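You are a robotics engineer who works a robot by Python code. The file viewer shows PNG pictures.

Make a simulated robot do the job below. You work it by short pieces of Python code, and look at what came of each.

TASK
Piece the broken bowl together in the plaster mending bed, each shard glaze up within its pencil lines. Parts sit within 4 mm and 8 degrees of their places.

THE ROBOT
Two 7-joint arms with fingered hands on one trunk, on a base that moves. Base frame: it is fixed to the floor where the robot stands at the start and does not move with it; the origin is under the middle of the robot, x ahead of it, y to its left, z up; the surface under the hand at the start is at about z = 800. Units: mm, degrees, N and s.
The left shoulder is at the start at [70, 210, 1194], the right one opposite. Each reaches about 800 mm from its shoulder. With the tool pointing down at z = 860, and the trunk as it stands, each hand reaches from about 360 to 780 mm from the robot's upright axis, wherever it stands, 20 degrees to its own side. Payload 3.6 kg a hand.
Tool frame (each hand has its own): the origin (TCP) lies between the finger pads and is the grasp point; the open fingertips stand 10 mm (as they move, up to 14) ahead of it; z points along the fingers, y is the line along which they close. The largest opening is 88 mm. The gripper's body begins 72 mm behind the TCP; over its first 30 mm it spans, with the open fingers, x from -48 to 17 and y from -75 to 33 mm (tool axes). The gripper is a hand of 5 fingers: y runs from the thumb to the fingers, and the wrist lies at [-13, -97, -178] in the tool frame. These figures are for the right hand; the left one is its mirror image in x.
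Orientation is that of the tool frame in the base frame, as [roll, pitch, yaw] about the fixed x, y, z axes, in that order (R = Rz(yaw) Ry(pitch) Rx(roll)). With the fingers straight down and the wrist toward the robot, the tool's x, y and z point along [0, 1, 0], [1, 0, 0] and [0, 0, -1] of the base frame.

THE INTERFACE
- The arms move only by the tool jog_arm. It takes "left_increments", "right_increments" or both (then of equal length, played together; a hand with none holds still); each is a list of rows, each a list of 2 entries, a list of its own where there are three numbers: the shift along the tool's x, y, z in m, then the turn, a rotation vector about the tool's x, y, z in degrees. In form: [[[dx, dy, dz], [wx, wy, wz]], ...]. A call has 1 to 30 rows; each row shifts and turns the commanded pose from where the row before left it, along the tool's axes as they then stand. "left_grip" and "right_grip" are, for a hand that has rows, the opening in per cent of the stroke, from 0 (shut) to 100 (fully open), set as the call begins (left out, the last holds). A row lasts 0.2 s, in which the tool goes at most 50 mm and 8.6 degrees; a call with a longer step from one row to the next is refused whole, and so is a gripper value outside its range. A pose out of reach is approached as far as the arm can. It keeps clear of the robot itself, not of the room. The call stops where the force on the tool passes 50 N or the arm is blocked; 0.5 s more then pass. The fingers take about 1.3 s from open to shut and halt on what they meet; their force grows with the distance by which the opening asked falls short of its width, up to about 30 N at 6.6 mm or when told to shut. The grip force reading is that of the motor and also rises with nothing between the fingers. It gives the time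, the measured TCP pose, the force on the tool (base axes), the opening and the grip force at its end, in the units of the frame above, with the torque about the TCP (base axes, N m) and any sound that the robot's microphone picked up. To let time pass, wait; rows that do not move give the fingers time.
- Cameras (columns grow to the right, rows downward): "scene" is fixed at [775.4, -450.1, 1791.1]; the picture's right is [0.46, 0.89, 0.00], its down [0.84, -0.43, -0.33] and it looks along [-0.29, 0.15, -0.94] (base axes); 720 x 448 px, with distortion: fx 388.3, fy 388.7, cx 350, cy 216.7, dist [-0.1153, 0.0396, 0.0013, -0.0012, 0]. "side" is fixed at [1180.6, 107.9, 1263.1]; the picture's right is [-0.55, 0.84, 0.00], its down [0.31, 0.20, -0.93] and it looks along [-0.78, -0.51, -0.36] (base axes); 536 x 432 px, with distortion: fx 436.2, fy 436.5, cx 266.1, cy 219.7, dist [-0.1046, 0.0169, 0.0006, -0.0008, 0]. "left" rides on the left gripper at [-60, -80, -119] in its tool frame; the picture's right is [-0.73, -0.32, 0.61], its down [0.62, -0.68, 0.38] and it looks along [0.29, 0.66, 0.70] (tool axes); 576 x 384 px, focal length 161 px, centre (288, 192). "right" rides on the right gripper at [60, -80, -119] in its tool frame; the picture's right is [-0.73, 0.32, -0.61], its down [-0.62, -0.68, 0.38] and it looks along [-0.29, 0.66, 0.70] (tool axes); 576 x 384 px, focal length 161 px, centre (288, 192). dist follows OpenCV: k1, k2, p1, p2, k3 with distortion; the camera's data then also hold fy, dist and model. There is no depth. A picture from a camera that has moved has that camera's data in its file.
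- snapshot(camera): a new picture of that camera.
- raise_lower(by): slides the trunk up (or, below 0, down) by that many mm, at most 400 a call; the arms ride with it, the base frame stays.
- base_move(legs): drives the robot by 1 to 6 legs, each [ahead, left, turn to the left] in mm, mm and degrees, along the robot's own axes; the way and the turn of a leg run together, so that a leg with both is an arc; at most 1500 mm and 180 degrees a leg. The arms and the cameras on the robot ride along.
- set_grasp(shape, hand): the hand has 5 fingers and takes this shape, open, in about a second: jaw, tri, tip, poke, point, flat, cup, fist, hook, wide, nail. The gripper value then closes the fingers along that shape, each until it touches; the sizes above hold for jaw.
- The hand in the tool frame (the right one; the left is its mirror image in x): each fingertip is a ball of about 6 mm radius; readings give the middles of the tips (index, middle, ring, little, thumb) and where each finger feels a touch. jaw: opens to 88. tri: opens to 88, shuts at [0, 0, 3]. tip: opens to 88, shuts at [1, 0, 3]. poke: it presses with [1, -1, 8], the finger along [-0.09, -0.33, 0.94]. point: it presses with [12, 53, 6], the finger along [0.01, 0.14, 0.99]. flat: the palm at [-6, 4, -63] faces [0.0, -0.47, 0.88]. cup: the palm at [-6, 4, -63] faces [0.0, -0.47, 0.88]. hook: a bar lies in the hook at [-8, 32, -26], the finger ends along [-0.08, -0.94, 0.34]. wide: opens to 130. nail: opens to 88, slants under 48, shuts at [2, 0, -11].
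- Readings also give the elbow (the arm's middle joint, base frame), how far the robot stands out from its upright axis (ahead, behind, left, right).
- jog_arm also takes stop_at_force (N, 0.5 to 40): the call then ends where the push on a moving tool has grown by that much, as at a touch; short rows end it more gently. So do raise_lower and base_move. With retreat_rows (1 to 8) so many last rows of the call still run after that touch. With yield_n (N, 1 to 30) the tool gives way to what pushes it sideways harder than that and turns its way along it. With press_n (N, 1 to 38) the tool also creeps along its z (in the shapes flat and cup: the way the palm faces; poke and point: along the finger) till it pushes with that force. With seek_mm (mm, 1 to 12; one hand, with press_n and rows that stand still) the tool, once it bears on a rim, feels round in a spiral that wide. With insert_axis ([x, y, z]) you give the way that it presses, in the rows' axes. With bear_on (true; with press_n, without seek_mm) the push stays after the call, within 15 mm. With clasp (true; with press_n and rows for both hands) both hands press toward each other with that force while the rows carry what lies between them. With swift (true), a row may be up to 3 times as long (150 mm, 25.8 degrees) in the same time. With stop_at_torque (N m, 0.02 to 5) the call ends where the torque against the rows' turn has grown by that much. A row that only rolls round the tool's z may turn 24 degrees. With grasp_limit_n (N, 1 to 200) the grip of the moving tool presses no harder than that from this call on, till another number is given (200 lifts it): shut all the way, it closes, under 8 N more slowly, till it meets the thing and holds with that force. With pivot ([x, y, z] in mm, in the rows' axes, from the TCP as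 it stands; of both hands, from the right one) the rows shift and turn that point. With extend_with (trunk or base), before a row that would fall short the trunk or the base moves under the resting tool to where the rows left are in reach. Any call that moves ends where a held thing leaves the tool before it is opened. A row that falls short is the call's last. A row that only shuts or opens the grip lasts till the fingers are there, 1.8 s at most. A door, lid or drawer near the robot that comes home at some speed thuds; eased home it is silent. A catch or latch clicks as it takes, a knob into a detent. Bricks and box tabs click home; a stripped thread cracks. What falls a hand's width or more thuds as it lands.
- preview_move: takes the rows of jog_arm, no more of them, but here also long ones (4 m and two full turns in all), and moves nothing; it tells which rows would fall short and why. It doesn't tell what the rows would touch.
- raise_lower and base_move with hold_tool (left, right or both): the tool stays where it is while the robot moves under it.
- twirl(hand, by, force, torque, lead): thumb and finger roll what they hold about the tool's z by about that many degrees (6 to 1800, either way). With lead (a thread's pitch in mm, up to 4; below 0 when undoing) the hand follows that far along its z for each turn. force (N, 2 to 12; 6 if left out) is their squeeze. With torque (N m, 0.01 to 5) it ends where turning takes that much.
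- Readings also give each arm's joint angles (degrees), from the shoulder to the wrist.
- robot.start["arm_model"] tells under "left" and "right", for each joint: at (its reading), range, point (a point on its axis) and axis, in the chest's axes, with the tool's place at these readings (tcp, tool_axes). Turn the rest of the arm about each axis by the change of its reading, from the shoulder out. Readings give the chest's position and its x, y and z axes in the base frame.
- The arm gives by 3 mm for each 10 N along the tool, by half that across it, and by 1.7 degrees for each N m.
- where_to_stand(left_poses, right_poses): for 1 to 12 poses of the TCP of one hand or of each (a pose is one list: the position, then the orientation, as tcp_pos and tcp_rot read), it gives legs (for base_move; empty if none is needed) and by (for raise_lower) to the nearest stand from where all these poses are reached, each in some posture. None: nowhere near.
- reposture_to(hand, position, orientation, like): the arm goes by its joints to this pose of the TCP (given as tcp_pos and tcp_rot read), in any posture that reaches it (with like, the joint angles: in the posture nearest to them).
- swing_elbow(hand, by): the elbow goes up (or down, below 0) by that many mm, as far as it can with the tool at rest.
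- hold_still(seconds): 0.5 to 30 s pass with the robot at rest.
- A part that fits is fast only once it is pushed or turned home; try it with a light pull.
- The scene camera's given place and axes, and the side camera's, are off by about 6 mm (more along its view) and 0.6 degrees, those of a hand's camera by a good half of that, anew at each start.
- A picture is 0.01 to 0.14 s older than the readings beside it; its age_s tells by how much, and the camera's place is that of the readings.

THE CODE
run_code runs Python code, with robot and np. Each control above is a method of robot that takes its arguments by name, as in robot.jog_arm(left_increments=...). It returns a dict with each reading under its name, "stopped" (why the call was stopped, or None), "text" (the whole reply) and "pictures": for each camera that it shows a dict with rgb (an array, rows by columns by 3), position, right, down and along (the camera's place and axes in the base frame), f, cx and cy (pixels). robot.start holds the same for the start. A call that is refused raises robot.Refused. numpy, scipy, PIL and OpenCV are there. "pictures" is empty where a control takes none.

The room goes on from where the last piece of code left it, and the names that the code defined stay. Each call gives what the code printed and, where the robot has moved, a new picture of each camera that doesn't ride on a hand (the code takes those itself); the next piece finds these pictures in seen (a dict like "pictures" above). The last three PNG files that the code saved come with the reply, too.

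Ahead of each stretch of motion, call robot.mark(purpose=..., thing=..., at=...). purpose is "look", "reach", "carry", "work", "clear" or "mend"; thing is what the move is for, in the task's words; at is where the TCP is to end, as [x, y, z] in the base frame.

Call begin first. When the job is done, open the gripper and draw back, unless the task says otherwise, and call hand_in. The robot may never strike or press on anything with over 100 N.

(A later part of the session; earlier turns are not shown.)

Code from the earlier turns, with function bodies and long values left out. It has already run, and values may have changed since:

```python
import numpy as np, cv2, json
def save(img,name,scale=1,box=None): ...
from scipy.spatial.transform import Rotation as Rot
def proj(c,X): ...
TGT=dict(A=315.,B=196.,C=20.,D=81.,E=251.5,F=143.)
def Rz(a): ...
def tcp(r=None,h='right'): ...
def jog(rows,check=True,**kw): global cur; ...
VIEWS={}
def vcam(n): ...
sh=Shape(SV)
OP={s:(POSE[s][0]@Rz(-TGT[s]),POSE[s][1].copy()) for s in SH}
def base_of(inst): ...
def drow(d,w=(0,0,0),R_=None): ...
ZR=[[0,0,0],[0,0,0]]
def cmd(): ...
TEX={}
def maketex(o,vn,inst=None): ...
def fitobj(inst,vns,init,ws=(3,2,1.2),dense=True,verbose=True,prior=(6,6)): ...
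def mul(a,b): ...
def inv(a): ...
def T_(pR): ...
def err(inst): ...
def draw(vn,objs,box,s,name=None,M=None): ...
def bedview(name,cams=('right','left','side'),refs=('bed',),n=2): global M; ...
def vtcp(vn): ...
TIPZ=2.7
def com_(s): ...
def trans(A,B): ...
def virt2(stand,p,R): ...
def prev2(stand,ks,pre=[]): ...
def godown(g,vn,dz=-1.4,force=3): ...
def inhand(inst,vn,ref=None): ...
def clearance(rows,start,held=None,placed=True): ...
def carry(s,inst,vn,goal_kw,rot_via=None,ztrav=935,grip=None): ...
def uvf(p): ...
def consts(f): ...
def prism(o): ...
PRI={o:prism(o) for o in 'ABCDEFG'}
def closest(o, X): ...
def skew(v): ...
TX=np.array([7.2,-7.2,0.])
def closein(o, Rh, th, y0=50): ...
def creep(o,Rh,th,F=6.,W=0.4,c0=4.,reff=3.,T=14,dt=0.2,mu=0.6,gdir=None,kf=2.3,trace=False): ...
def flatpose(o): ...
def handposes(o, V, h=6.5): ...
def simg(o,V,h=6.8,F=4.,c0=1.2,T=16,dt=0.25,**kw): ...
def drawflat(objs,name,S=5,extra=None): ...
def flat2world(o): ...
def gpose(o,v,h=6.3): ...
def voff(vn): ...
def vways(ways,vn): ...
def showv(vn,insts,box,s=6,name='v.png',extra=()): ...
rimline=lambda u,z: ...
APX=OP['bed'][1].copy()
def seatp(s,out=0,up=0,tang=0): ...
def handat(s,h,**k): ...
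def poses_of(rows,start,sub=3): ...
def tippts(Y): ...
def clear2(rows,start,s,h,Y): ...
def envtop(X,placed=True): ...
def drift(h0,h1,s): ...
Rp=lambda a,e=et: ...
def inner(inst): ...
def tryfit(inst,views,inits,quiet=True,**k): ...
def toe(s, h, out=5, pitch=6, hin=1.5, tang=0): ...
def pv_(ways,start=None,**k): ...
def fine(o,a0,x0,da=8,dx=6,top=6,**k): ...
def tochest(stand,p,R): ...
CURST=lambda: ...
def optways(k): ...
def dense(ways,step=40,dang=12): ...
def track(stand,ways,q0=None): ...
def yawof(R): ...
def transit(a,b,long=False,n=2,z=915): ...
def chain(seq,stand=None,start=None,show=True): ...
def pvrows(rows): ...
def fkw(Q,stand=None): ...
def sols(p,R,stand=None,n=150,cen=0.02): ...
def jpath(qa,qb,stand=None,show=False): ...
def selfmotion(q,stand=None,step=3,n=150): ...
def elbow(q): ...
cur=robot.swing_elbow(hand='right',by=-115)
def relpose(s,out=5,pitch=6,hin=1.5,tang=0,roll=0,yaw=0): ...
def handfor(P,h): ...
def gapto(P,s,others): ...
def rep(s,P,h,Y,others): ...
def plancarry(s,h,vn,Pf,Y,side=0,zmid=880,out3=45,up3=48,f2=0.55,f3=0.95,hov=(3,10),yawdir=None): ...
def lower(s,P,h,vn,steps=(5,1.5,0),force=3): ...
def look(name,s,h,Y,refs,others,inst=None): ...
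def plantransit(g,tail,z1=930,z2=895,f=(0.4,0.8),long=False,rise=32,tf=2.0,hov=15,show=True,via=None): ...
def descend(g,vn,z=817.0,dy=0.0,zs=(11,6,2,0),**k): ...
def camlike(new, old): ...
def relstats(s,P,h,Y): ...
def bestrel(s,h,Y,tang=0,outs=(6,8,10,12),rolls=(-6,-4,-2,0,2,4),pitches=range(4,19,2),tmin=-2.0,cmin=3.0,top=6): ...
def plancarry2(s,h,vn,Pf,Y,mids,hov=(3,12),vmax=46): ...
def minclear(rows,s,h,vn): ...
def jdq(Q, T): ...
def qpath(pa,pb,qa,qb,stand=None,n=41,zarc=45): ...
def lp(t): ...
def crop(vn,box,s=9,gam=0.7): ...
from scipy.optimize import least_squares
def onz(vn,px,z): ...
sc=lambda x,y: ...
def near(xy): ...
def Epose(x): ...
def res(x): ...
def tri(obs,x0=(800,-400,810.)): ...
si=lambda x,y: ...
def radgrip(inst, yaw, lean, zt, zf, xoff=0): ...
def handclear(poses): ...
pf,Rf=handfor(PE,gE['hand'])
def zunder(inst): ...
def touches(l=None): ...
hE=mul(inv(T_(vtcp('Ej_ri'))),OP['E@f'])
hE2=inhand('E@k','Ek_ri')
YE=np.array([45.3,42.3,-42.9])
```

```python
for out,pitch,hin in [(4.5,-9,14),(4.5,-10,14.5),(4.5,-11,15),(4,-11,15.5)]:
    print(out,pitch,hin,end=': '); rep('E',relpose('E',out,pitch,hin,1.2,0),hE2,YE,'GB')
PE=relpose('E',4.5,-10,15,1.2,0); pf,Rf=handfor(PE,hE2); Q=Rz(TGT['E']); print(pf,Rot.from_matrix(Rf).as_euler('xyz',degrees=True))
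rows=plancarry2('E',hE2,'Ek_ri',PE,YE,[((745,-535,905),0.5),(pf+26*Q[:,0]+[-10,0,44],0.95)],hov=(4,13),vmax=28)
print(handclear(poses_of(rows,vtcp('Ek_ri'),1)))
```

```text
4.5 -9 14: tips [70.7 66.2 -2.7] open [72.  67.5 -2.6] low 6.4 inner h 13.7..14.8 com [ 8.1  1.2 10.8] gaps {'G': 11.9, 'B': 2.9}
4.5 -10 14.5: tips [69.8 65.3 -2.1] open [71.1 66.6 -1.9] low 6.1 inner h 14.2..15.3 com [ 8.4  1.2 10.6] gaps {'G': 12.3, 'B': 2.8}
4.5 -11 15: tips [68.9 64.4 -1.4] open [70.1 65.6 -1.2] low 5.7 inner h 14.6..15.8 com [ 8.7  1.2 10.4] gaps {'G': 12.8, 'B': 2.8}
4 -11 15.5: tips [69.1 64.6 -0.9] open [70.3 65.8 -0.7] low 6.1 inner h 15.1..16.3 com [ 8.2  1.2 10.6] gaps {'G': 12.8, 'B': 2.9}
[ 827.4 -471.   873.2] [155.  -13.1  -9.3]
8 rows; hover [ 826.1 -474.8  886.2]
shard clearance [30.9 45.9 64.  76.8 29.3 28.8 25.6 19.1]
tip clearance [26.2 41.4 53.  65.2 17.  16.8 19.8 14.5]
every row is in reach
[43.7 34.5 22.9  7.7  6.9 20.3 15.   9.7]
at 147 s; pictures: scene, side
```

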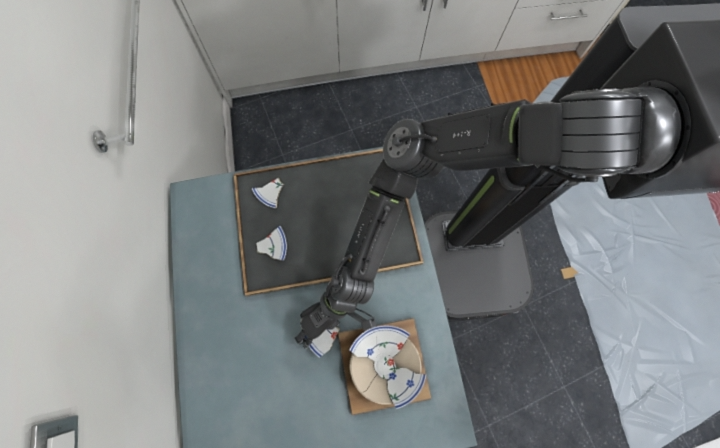

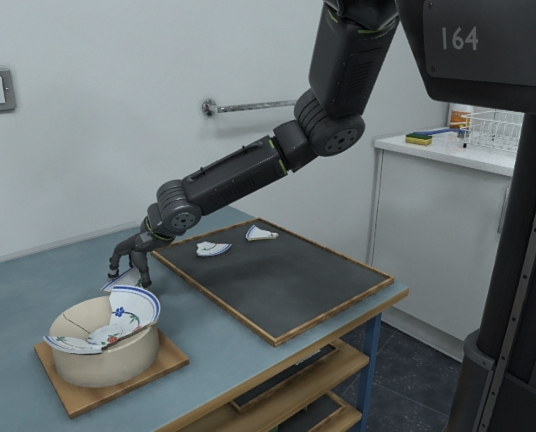

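```python
rows=plancarry2('E',hE2,'Ek_ri',PE,YE,[((735,-540,920),0.5),(pf+30*Q[:,0]+[-6,0,58],0.95)],hov=(4,12),vmax=27)
hc=handclear(poses_of(rows,vtcp('Ek_ri'),1)); print(hc)
if hc[:-1].min()>14:
    jog(rows); touches()
    bedview('El',cams=('right','side','scene'),refs=('bed','B@b','G@b','C@b'),n=2)
    tryfit('E@l',['El_ri','El_si'],[mul(T_(vtcp('El_ri')),hE2)])
    hE3=inhand('E@l','El_ri'); drift(hE2,hE3,'E'); rep('E',OP['E@l'],hE3,YE,'GB')
    draw('El_ri',['bed','G@b','B@b','C@b','E@l'],(140,140,400,380),4,name='v.png')
    draw('El_si',['bed','G@b','B@b','C@b','E@l'],(20,240,180,390),6,name='v2.png')
```

```text
10 rows; hover [ 826.1 -474.8  885.2]
shard clearance [30.7 45.5 64.9 81.5 94.1 98.4 43.7 41.8 26.1 18.1]
tip clearance [25.9 40.7 60.  76.5 82.4 86.4 31.4 33.2 20.3 13.5]
every row is in reach
[44.5 40.3 35.1 32.7 21.1 17.2 30.8 28.4 15.4  8.7]
t 149.2 stop None pos [825.7, -476.3, 884.6] rot [154.6, -13.1, -9.0] F [0.3, -0.3, -0.6] T [0.03, 0.0, 0.01] w 76.8 ff 4.4
   tips [[6.8, 45.3, 4.1], [-7.7, 41.6, 2.9], [0.0, -42.9, 2.9]] q [-16.1, 11.1, 19.6, 89.3, -49.0, -48.5, 97.3] chest [710.5, 148.2, 1383.1]
    right_touch [[6.7, 39.9, 2.1], [-6.3, 39.1, 0.1], None, None, [0.1, -37.5, 1.0]]
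    right joints allow a turn about the tool's z of [240.0, -350.0]
touch offsets [[-0.5, -5.4, -0.9], [0.9, -2.5, -2.9], [0.1, 5.4, -2.0]]
{('El_ri', 'bed'): (22, 0.16), ('El_ri', 'B@b'): (56, 0.36), ('El_ri', 'G@b'): (21, 0.48), ('El_si', 'bed'): (40, 0.22), ('El_si', 'B@b'): (19, 0.16), ('El_si', 'G@b'): (20, 0.32), ('El_sc', 'bed'): (35, 0.4), ('El_sc', 'G@b'): (10, 0.2), ('El_sc', 'C@b'): (23, 0.24)}
vision tcp [ 826.7 -476.5  884.7] minus reading [ 1.  -0.2  0.1]
E@l edges {'El_ri': 42, 'El_si': 19} dense ['El_ri', 'El_si'] sd [0.1 0.3 0.2 0.2 0.2 0.3]
E@l offset radial,tangential,z [14.8  2.4 21.8] |d| 26.5 rot about radial,tangential,z [-1.8  9.3 -0.4]
drift [-0.3  0.3  0.9] [-0.2 -2.  -0.4]
tips [82.  77.5 11.7] open [83.3 78.8 12.2] low 14.7 inner h 21.0..23.4 com [14.5  2.3 21.9] gaps {'G': 25.0, 'B': 12.1}
at 149 s; pictures: scene, side, v.png, v2.png
```

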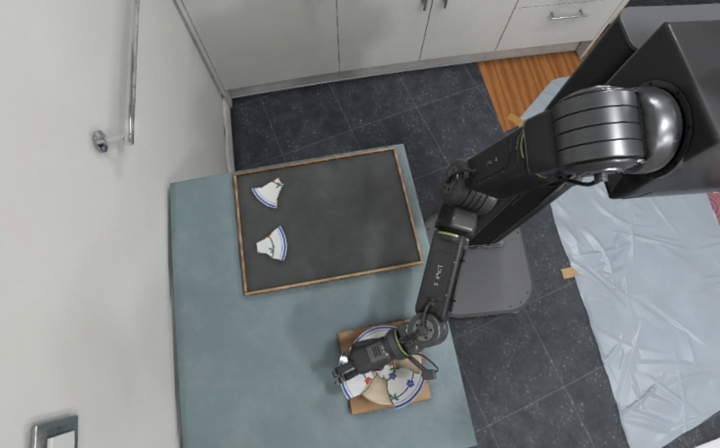

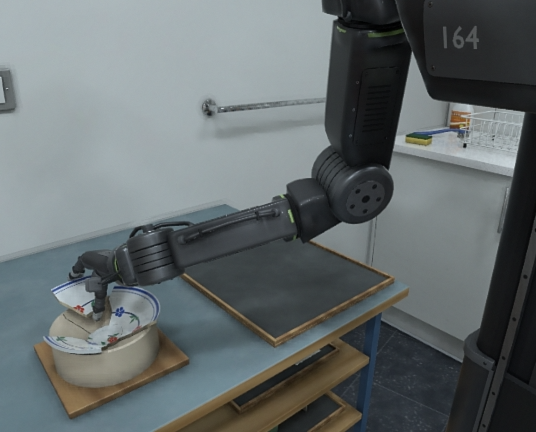

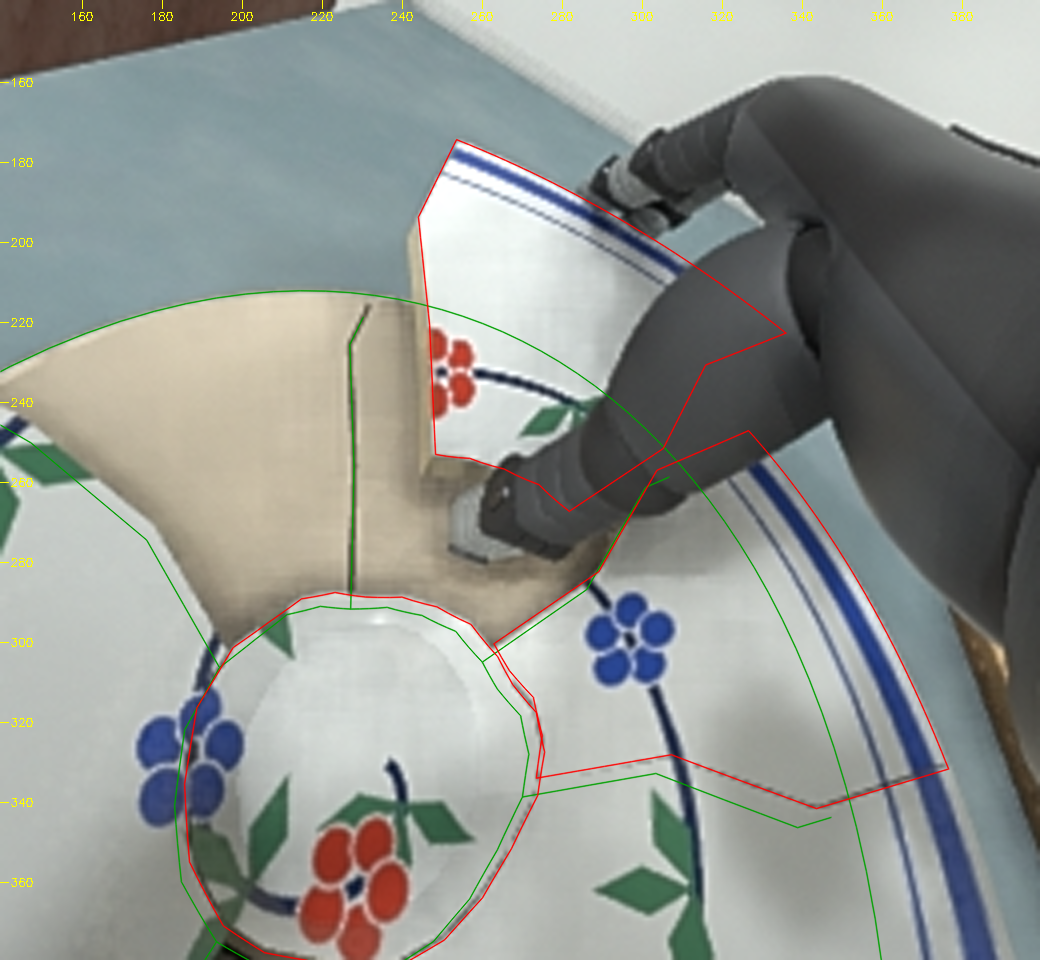

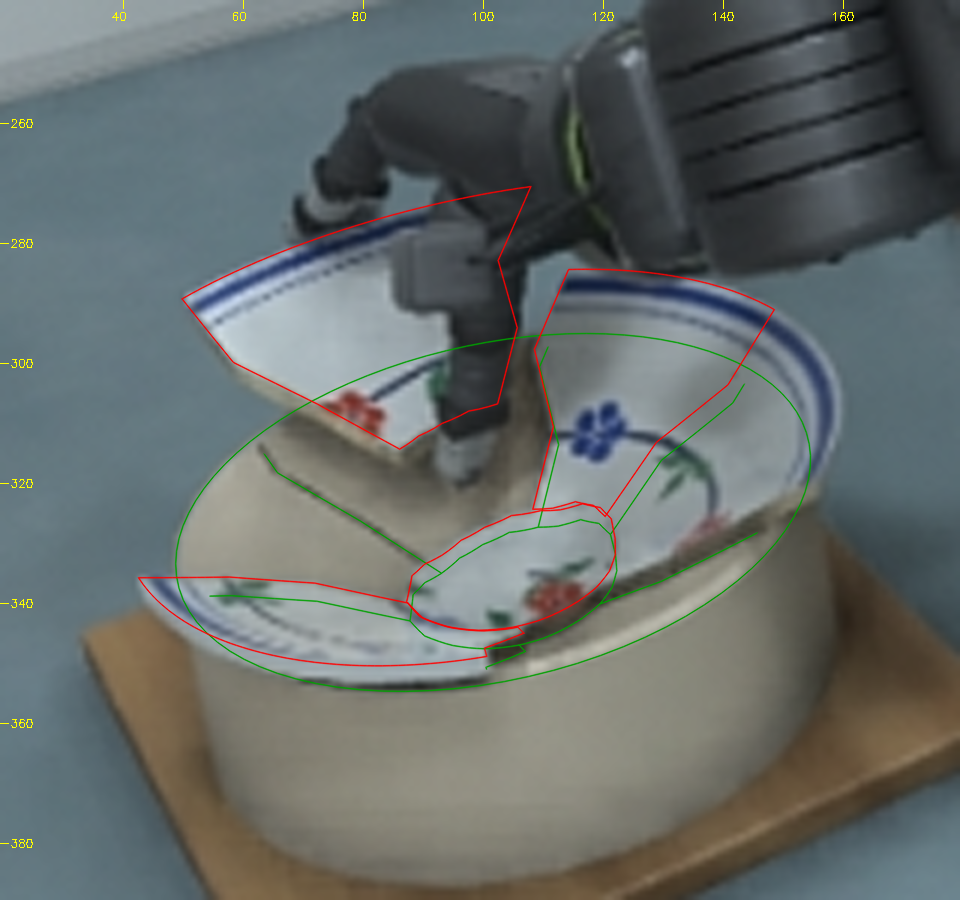

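```python
PE=relpose('E',4.5,-10,13.8,1.0,0); rep('E',PE,hE3,YE,'GB')
lower('E',PE,hE3,'El_ri',steps=(5,1.5,0))
touches()
bedview('Em',cams=('right','side'),refs=('bed','B@b','G@b'),n=2)
tryfit('E@m',['Em_ri','Em_si'],[mul(T_(vtcp('Em_ri')),hE3)])
hE4=inhand('E@m','Em_ri'); drift(hE3,hE4,'E'); rep('E',OP['E@m'],hE4,YE,'GB')
```

```text
tips [69.9 64.9 -1.6] open [71.1 66.1 -1.2] low 5.3 inner h 13.5..14.6 com [8.4 1.  9.9] gaps {'G': 11.7, 'B': 2.3}
t 150.3 stop None pos [827.3, -469.2, 872.4] rot [155.4, -15.1, -9.1] F [-0.4, -0.1, 0.0] T [0.0, 0.01, -0.01] w 76.8 ff 3.3
   tips [[6.8, 45.3, 4.1], [-7.7, 41.6, 2.9], [0.0, -42.9, 2.9]] q [-17.1, 12.4, 17.1, 87.6, -49.7, -48.0, 103.0] chest [710.4, 148.1, 1382.8]
    right_touch [[6.9, 40.1, 2.3], [-6.4, 38.7, 0.0], None, None, [0.0, -38.6, 1.2]]
    right joints allow a turn about the tool's z of [240.0, -350.0]
touch offsets [[-0.3, -5.2, -0.7], [0.8, -2.9, -3.0], [0.0, 4.3, -1.8]]
{('Em_ri', 'bed'): (19, 0.14), ('Em_ri', 'B@b'): (40, 0.34), ('Em_ri', 'G@b'): (24, 0.45), ('Em_si', 'bed'): (35, 0.17), ('Em_si', 'G@b'): (16, 0.33)}
vision tcp [ 827.6 -469.7  873.1] minus reading [ 0.3 -0.5  0.7]
E@m edges {'Em_ri': 42, 'Em_si': 19} dense ['Em_ri', 'Em_si'] sd [0.1 0.3 0.2 0.2 0.2 0.3]
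E@m offset radial,tangential,z [ 7.9  0.9 10.2] |d| 13.0 rot about radial,tangential,z [-0.3 10.4 -0.6]
drift [ 0.1 -0.1 -0.2] [ 0.  -0.5  0.3]
tips [70.  65.1 -0.5] open [71.2 66.3 -0.1] low 6.5 inner h 14.5..16.1 com [ 7.6  0.9 10.4] gaps {'G': 12.2, 'B': 2.8}
at 150 s; pictures: scene, side
```

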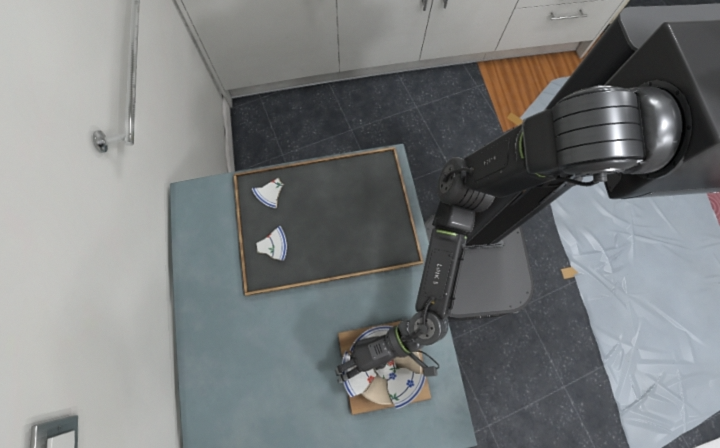

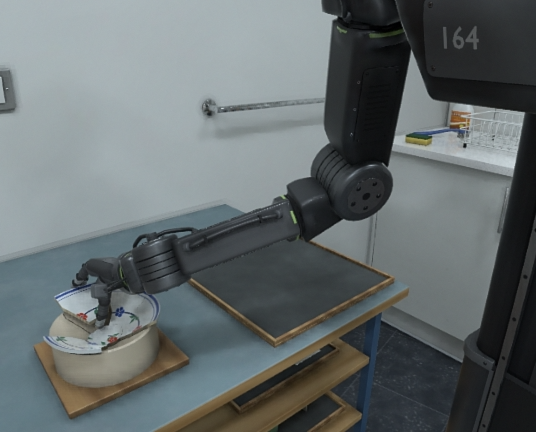

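```python
robot.mark(purpose='clear',thing='wide shard with red flower and leaves',at=[float(x) for x in tcp()[0]])
jog([drow([0,0,0.5]),ZR,ZR],right_grip=97)
bedview('En',cams=('right','side'),refs=('bed','B@b'),n=2)
tryfit('E@b',['En_ri','En_si'],[seatp('E',out=o_,tang=1) for o_ in (0,2,4,7)]+[OP['E@m'],relpose('E',5,-10,10,1)],quiet=False); inner('E@b')
fitobj('G@b2',['En_ri','En_si'],OP['G@b']); err('G@b2')
draw('En_ri',['bed','G@b2','B@b','C@b','E@b'],(140,140,400,380),4,name='v.png')
draw('En_si',['bed','G@b2','B@b','C@b','E@b'],(20,240,180,390),6,name='v2.png')
```

```text
t 152.2 stop None pos [827.3, -469.0, 872.5] rot [155.4, -15.1, -9.1] F [0.9, 0.5, 0.0] T [0.01, -0.02, -0.01] w 82.1 ff 0.1
   tips [[7.0, 47.5, 2.9], [-8.3, 48.1, 3.8], [-0.3, -49.1, 1.5]] q [-17.1, 12.4, 17.1, 87.6, -49.6, -48.0, 102.9] chest [710.4, 148.4, 1382.8]
    left_mean force [-0.02, -0.17, 0.11]
    right_mean force [-0.22, -0.1, 0.37]
    right joints allow a turn about the tool's z of [240.0, -350.0]
{('En_ri', 'bed'): (20, 0.16), ('En_ri', 'B@b'): (45, 0.16), ('En_si', 'bed'): (36, 0.19)}
vision tcp [ 827.7 -470.4  872.6] minus reading [ 0.4 -1.4  0.1]
0 E@b offset radial,tangential,z [-8.4  8.1 29.2] |d| 31.4 rot about radial,tangential,z [ -8.2  50.5 -11.5]
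64 E@b offset radial,tangential,z [ 8.5 -0.1  1. ] |d| 8.5 rot about radial,tangential,z [ 3.4 -0.7  3.7]
68 E@b offset radial,tangential,z [ 7.5 -0.2  1.5] |d| 7.6 rot about radial,tangential,z [ 2.8 -0.7  2.1]
64 E@b offset radial,tangential,z [9.2 0.1 0.6] |d| 9.2 rot about radial,tangential,z [ 3.9 -0.7  4.9]
45 E@b offset radial,tangential,z [18.1 -0.6 -1.5] |d| 18.2 rot about radial,tangential,z [ 8.4  6.3 20.3]
52 E@b offset radial,tangential,z [15.6 -0.7 -1.5] |d| 15.7 rot about radial,tangential,z [ 6.9  2.7 13.5]
E@b edges {'En_ri': 48, 'En_si': 23} dense ['En_ri', 'En_si'] sd [0.2 0.3 0.2 0.4 0.2 0.4]
E@b offset radial,tangential,z [ 7.2 -0.4  1.6] |d| 7.4 rot about radial,tangential,z [ 2.6 -0.7  1.6]
inner dr 5.8 inner h -3.9 -1.6 lowest -4.4
G@b2 edges {'En_ri': 12, 'En_si': 15} dense ['En_ri', 'En_si'] sd [0.  0.  0.1 0.3 0.4 0.1]
G@b2 offset xyz [-0.4 -0.1 -0. ] rot [-0.5  1.  -2.4]
at 152 s; pictures: scene, side, v.png, v2.png
```

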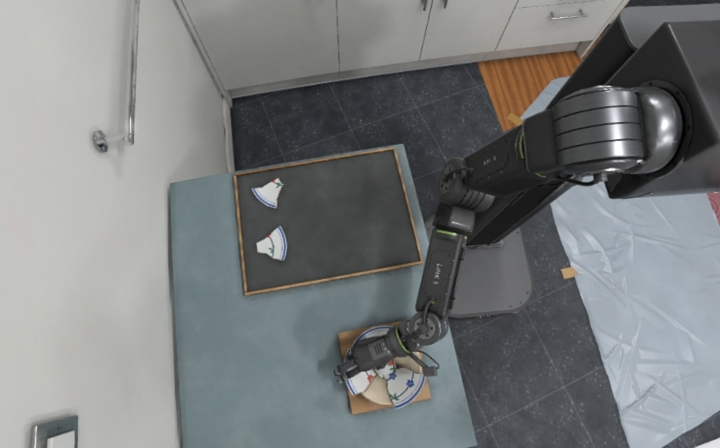

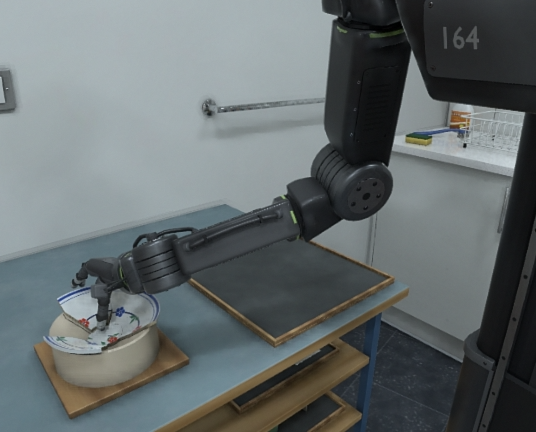

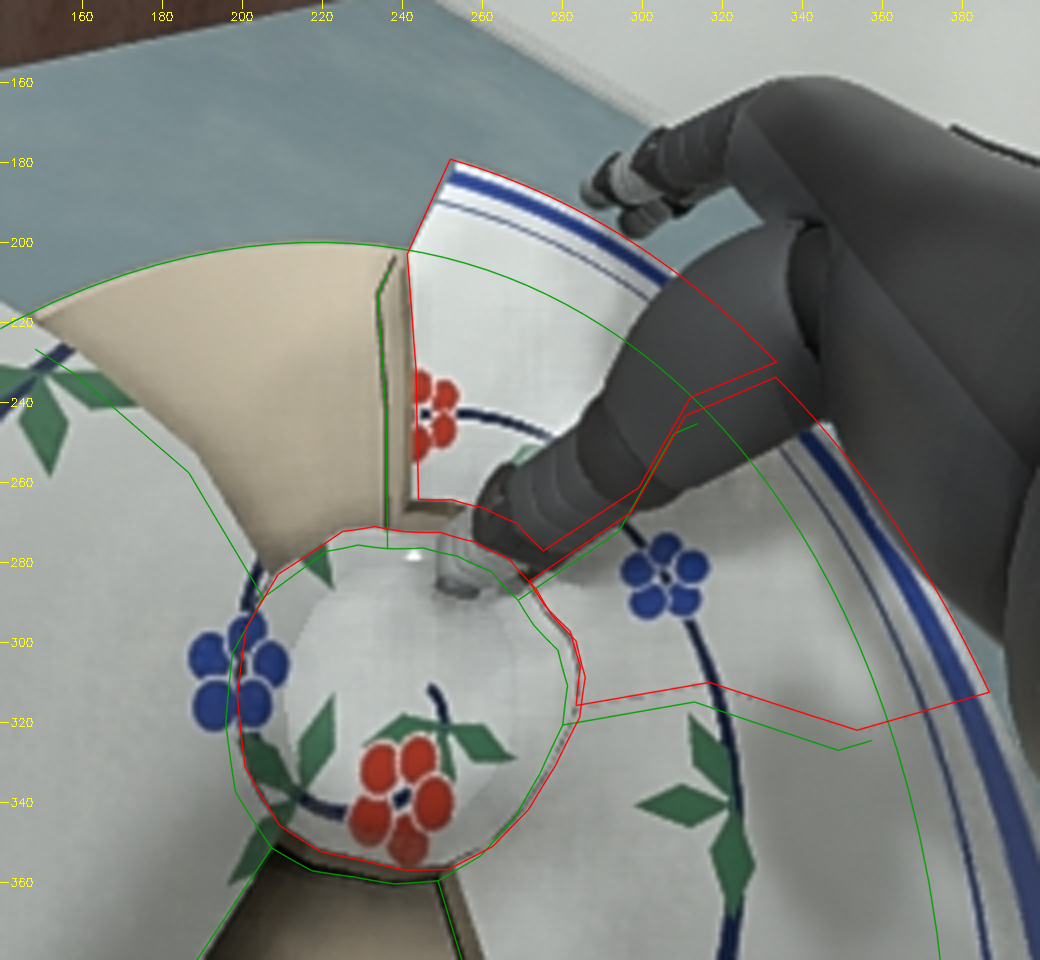

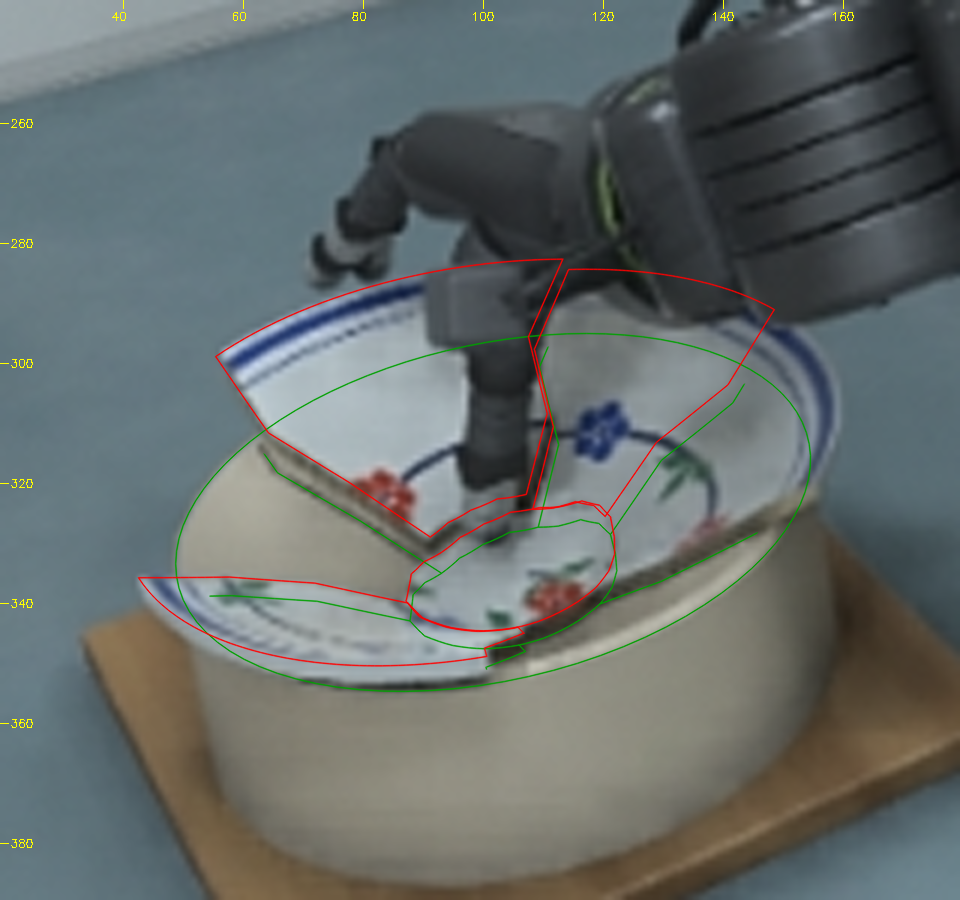

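```python
def conepose(s,x):
    # x: out, azimuth, yaw about the surface normal, lift
    P=seatp(s,out=x[0],up=x[3] if len(x)>3 else 0); Q=Rz(TGT[s]); n=np.r_[-sh.tn*Q[:2,0],1.]; n/=np.linalg.norm(n)
    c=P[0]@com_(s)+P[1]; Rr=Rot.from_rotvec(np.radians(x[2])*n).as_matrix(); P=(Rr@P[0],Rr@(P[1]-c)+c)
    Ra=Rz(x[1]); return Ra@P[0],Ra@(P[1]-APX)+APX
def conefit(inst,vns,rep_=True):
    s=base_of(inst); X=PRI[s][::25]; W=X@OP[inst][0].T+OP[inst][1]; cs=[vcam(v) for v in vns]
    def r(x):
        P=conepose(s,x); Wn=X@P[0].T+P[1]; return np.concatenate([(proj(c,Wn)-proj(c,W)).ravel() for c in cs])
    o=least_squares(r,[2,0,0.]); 
    if rep_: print(inst,'on cone: out %.1f azimuth %.1f yaw %.1f'%tuple(o.x),'rms px %.2f'%np.sqrt(np.mean(o.fun**2)))
    return conepose(s,o.x)
conefit('E@b',['En_ri','En_si'])
bedview('Eo',cams=('right','side','scene'),refs=('bed','B@b'),n=3); print(VIEWS['Eo_ri']['state']['time'])
fitobj('E@b',['Eo_ri','Eo_si'],conefit('E@b',['En_ri','En_si'],False)); PEc=conefit('E@b',['Eo_ri','Eo_si'])
hh=mul(inv(T_(vtcp('Eo_ri'))),PEc); Y,d=closein('E',hh[0][None],hh[1][None],y0=62); print(Y,d)
Bc=np.c_[TX,[47.5,48,-49],np.full(3,TIPZ)]; Xo=(Bc-hh[1])@hh[0]; Q_,d,H=closest('E',Xo); print('dist',d,'H',H,(Q_-Xo))
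```

```text
E@b on cone: out 5.3 azimuth 0.0 yaw -0.6 rms px 0.55
{('Eo_ri', 'bed'): (20, 0.18), ('Eo_ri', 'B@b'): (44, 0.15), ('Eo_si', 'bed'): (35, 0.18), ('Eo_sc', 'bed'): (34, 0.45)}
vision tcp [ 827.7 -470.4  872.6] minus reading [ 0.4 -1.4  0.1]
152.2
E@b edges {'Eo_ri': 46, 'Eo_si': 23} dense ['Eo_ri', 'Eo_si'] sd [0.1 0.3 0.2 0.4 0.2 0.4]
E@b on cone: out 5.3 azimuth 0.0 yaw -0.7 rms px 0.51
[[ 39.8  38.  -41.7]] [[5.2 5.2 5.2]]
dist [12.3 14.3 10.3] H [-1.7  1.8 -0.9] [[  2.5  11.9  -1.7]
 [  4.6  13.6   0. ]
 [ -0.8 -10.2  -0.9]]
at 152 s; pictures: none, as the robot has not moved
```

```python
er=Rz(TGT['E'])[:,0]; pv,Rv=vtcp('Eo_ri')
for mv in (5,6,6.5,7,8):
    for o_ in (0.5,):
        P=conepose('E',[o_,0,-0.3]); hh=mul(inv((Rv,pv-mv*er+[0,0,-0.8])),P)
        Bc=np.c_[TX,[43.3,43.3,-43.6],np.full(3,TIPZ)]; Xo=(Bc-hh[1])@hh[0]; Q_,d,H=closest('E',Xo); print(mv,'dist',d,'H',H)
robot.mark(purpose='work',thing='wide shard with red flower and leaves',at=[float(x) for x in pv-6.5*er])
jog([drow(-2.5*er+[0,0,-0.3]),drow(-2.5*er+[0,0,-0.3]),drow(-1.5*er+[0,0,-0.2])],right_grip=84,stop_at_force=2.5)
bedview('Ep',cams=('right','side'),refs=('bed','B@b'),n=3)
tryfit('E@b',['Ep_ri','Ep_si'],[seatp('E',out=o_) for o_ in (0,2,4)]); PEc=conefit('E@b',['Ep_ri','Ep_si'])
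draw('Ep_ri',['bed','G@b2','B@b','C@b','E@b'],(140,140,400,380),4,name='v.png')
```

```text
5 dist [8.4 9.8 7.5] H [-2.1  1.6 -5. ]
6 dist [7.5 8.8 8.3] H [-2.1  1.6 -5.1]
6.5 dist [7.  8.3 8.7] H [-2.1  1.6 -5.1]
7 dist [6.5 7.8 9.1] H [-2.1  1.6 -5.1]
8 dist [5.6 6.8 9.9] H [-2.1  1.6 -5.1]
t 153.5 stop None pos [829.4, -464.1, 872.2] rot [155.4, -14.9, -9.2] F [0.1, 0.5, -0.1] T [0.0, 0.02, 0.01] w 73.9 ff 0.2
   tips [[6.9, 44.2, 4.6], [-8.2, 42.1, 3.5], [-0.4, -38.0, 3.3]] q [-17.2, 11.6, 16.8, 88.1, -50.5, -48.4, 103.2] chest [710.4, 148.4, 1382.8]
    right joints allow a turn about the tool's z of [240.0, -350.0]
{('Ep_ri', 'bed'): (17, 0.24), ('Ep_ri', 'B@b'): (31, 0.17), ('Ep_si', 'bed'): (32, 0.25)}
vision tcp [ 829.8 -464.   871.7] minus reading [ 0.4  0.1 -0.5]
E@b edges {'Ep_ri': 40, 'Ep_si': 20} dense ['Ep_ri', 'Ep_si'] sd [0.3 0.4 0.3 0.5 0.3 0.4]
E@b offset radial,tangential,z [ 5.9  0.9 -3.1] |d| 6.7 rot about radial,tangential,z [ 3.  -0.1  7.5]
E@b on cone: out 1.1 azimuth 1.6 yaw 2.5 rms px 1.22
at 154 s; pictures: scene, side, v.png
```

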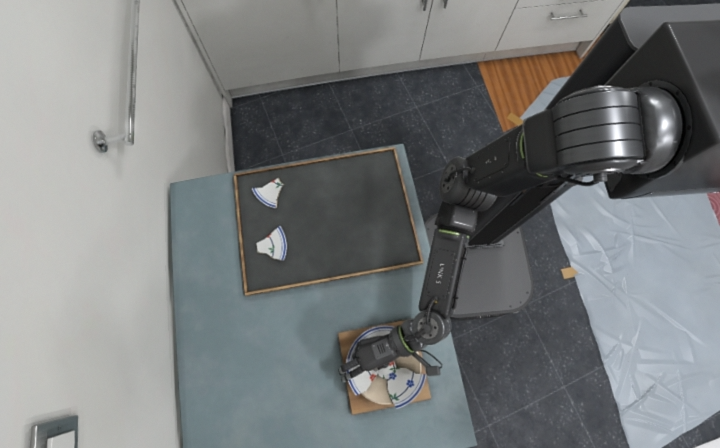

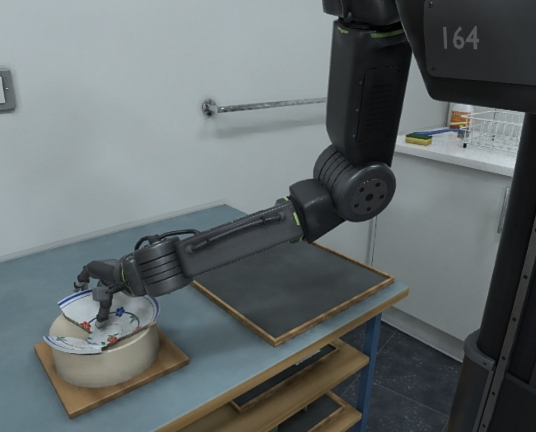

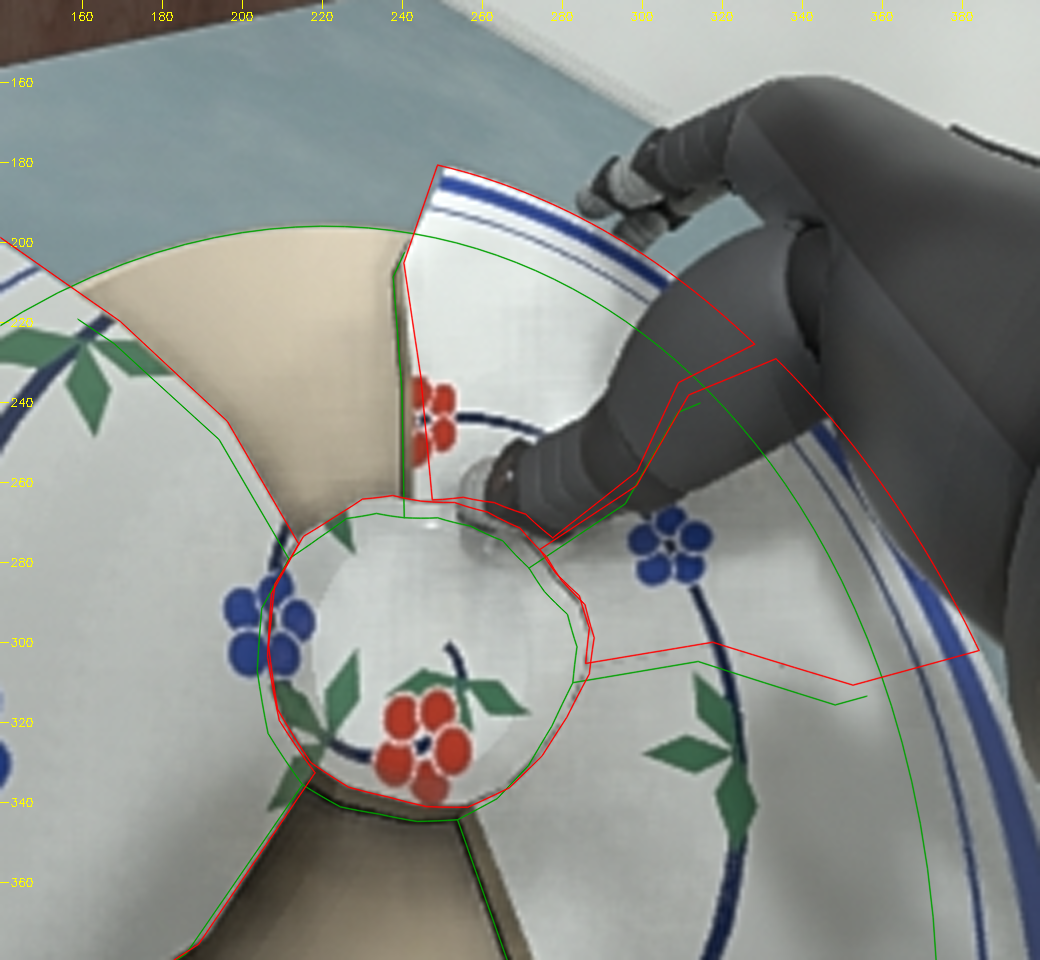

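```python
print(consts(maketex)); print({k:(type(v),list(v.keys()) if isinstance(v,dict) else '') for k,v in TEX.items()})
maketex('E','Ek_ri','E@k')
tryfit('E@b',['Ep_ri','Ep_si'],[seatp('E',out=o_) for o_ in (0,1)],dense=False); conefit('E@b',['Ep_ri','Ep_si'])
tryfit('E@b',['Ep_ri','Ep_si'],[seatp('E',out=o_) for o_ in (0,1)]); PEc=conefit('E@b',['Ep_ri','Ep_si'])
OP['E@0']=seatp('E',out=0.3,tang=0.5)
draw('Ep_ri',['bed','E@0'],(210,160,330,300),8,name='v.png')
save(VIEWS['Ep_ri']['rgb'],'raw.png',scale=8,box=(210,160,330,300))
```

```text
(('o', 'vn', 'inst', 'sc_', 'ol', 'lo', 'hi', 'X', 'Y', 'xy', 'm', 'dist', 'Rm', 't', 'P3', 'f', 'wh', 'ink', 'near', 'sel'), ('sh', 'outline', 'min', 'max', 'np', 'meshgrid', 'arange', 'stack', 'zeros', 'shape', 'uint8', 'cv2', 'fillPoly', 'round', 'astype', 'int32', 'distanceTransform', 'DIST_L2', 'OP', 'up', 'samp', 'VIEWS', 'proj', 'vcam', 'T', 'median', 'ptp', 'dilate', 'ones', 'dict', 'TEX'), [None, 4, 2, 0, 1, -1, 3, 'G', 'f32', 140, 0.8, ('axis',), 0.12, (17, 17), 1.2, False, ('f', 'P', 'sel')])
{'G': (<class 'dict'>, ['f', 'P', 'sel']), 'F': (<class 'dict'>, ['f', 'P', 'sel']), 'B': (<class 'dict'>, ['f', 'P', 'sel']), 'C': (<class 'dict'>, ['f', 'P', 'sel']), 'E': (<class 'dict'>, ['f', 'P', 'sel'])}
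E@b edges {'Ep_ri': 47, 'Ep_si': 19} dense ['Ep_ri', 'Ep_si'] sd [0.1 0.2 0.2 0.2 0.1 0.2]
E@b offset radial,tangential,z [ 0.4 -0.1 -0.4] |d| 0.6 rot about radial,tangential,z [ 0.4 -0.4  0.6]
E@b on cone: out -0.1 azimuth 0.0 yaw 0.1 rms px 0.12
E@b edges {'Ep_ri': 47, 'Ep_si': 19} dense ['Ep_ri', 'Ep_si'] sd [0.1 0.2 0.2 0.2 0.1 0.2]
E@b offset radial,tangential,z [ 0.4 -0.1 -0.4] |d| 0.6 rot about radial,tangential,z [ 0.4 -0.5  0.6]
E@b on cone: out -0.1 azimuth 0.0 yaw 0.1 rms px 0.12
at 154 s; pictures: v.png, raw.png
```

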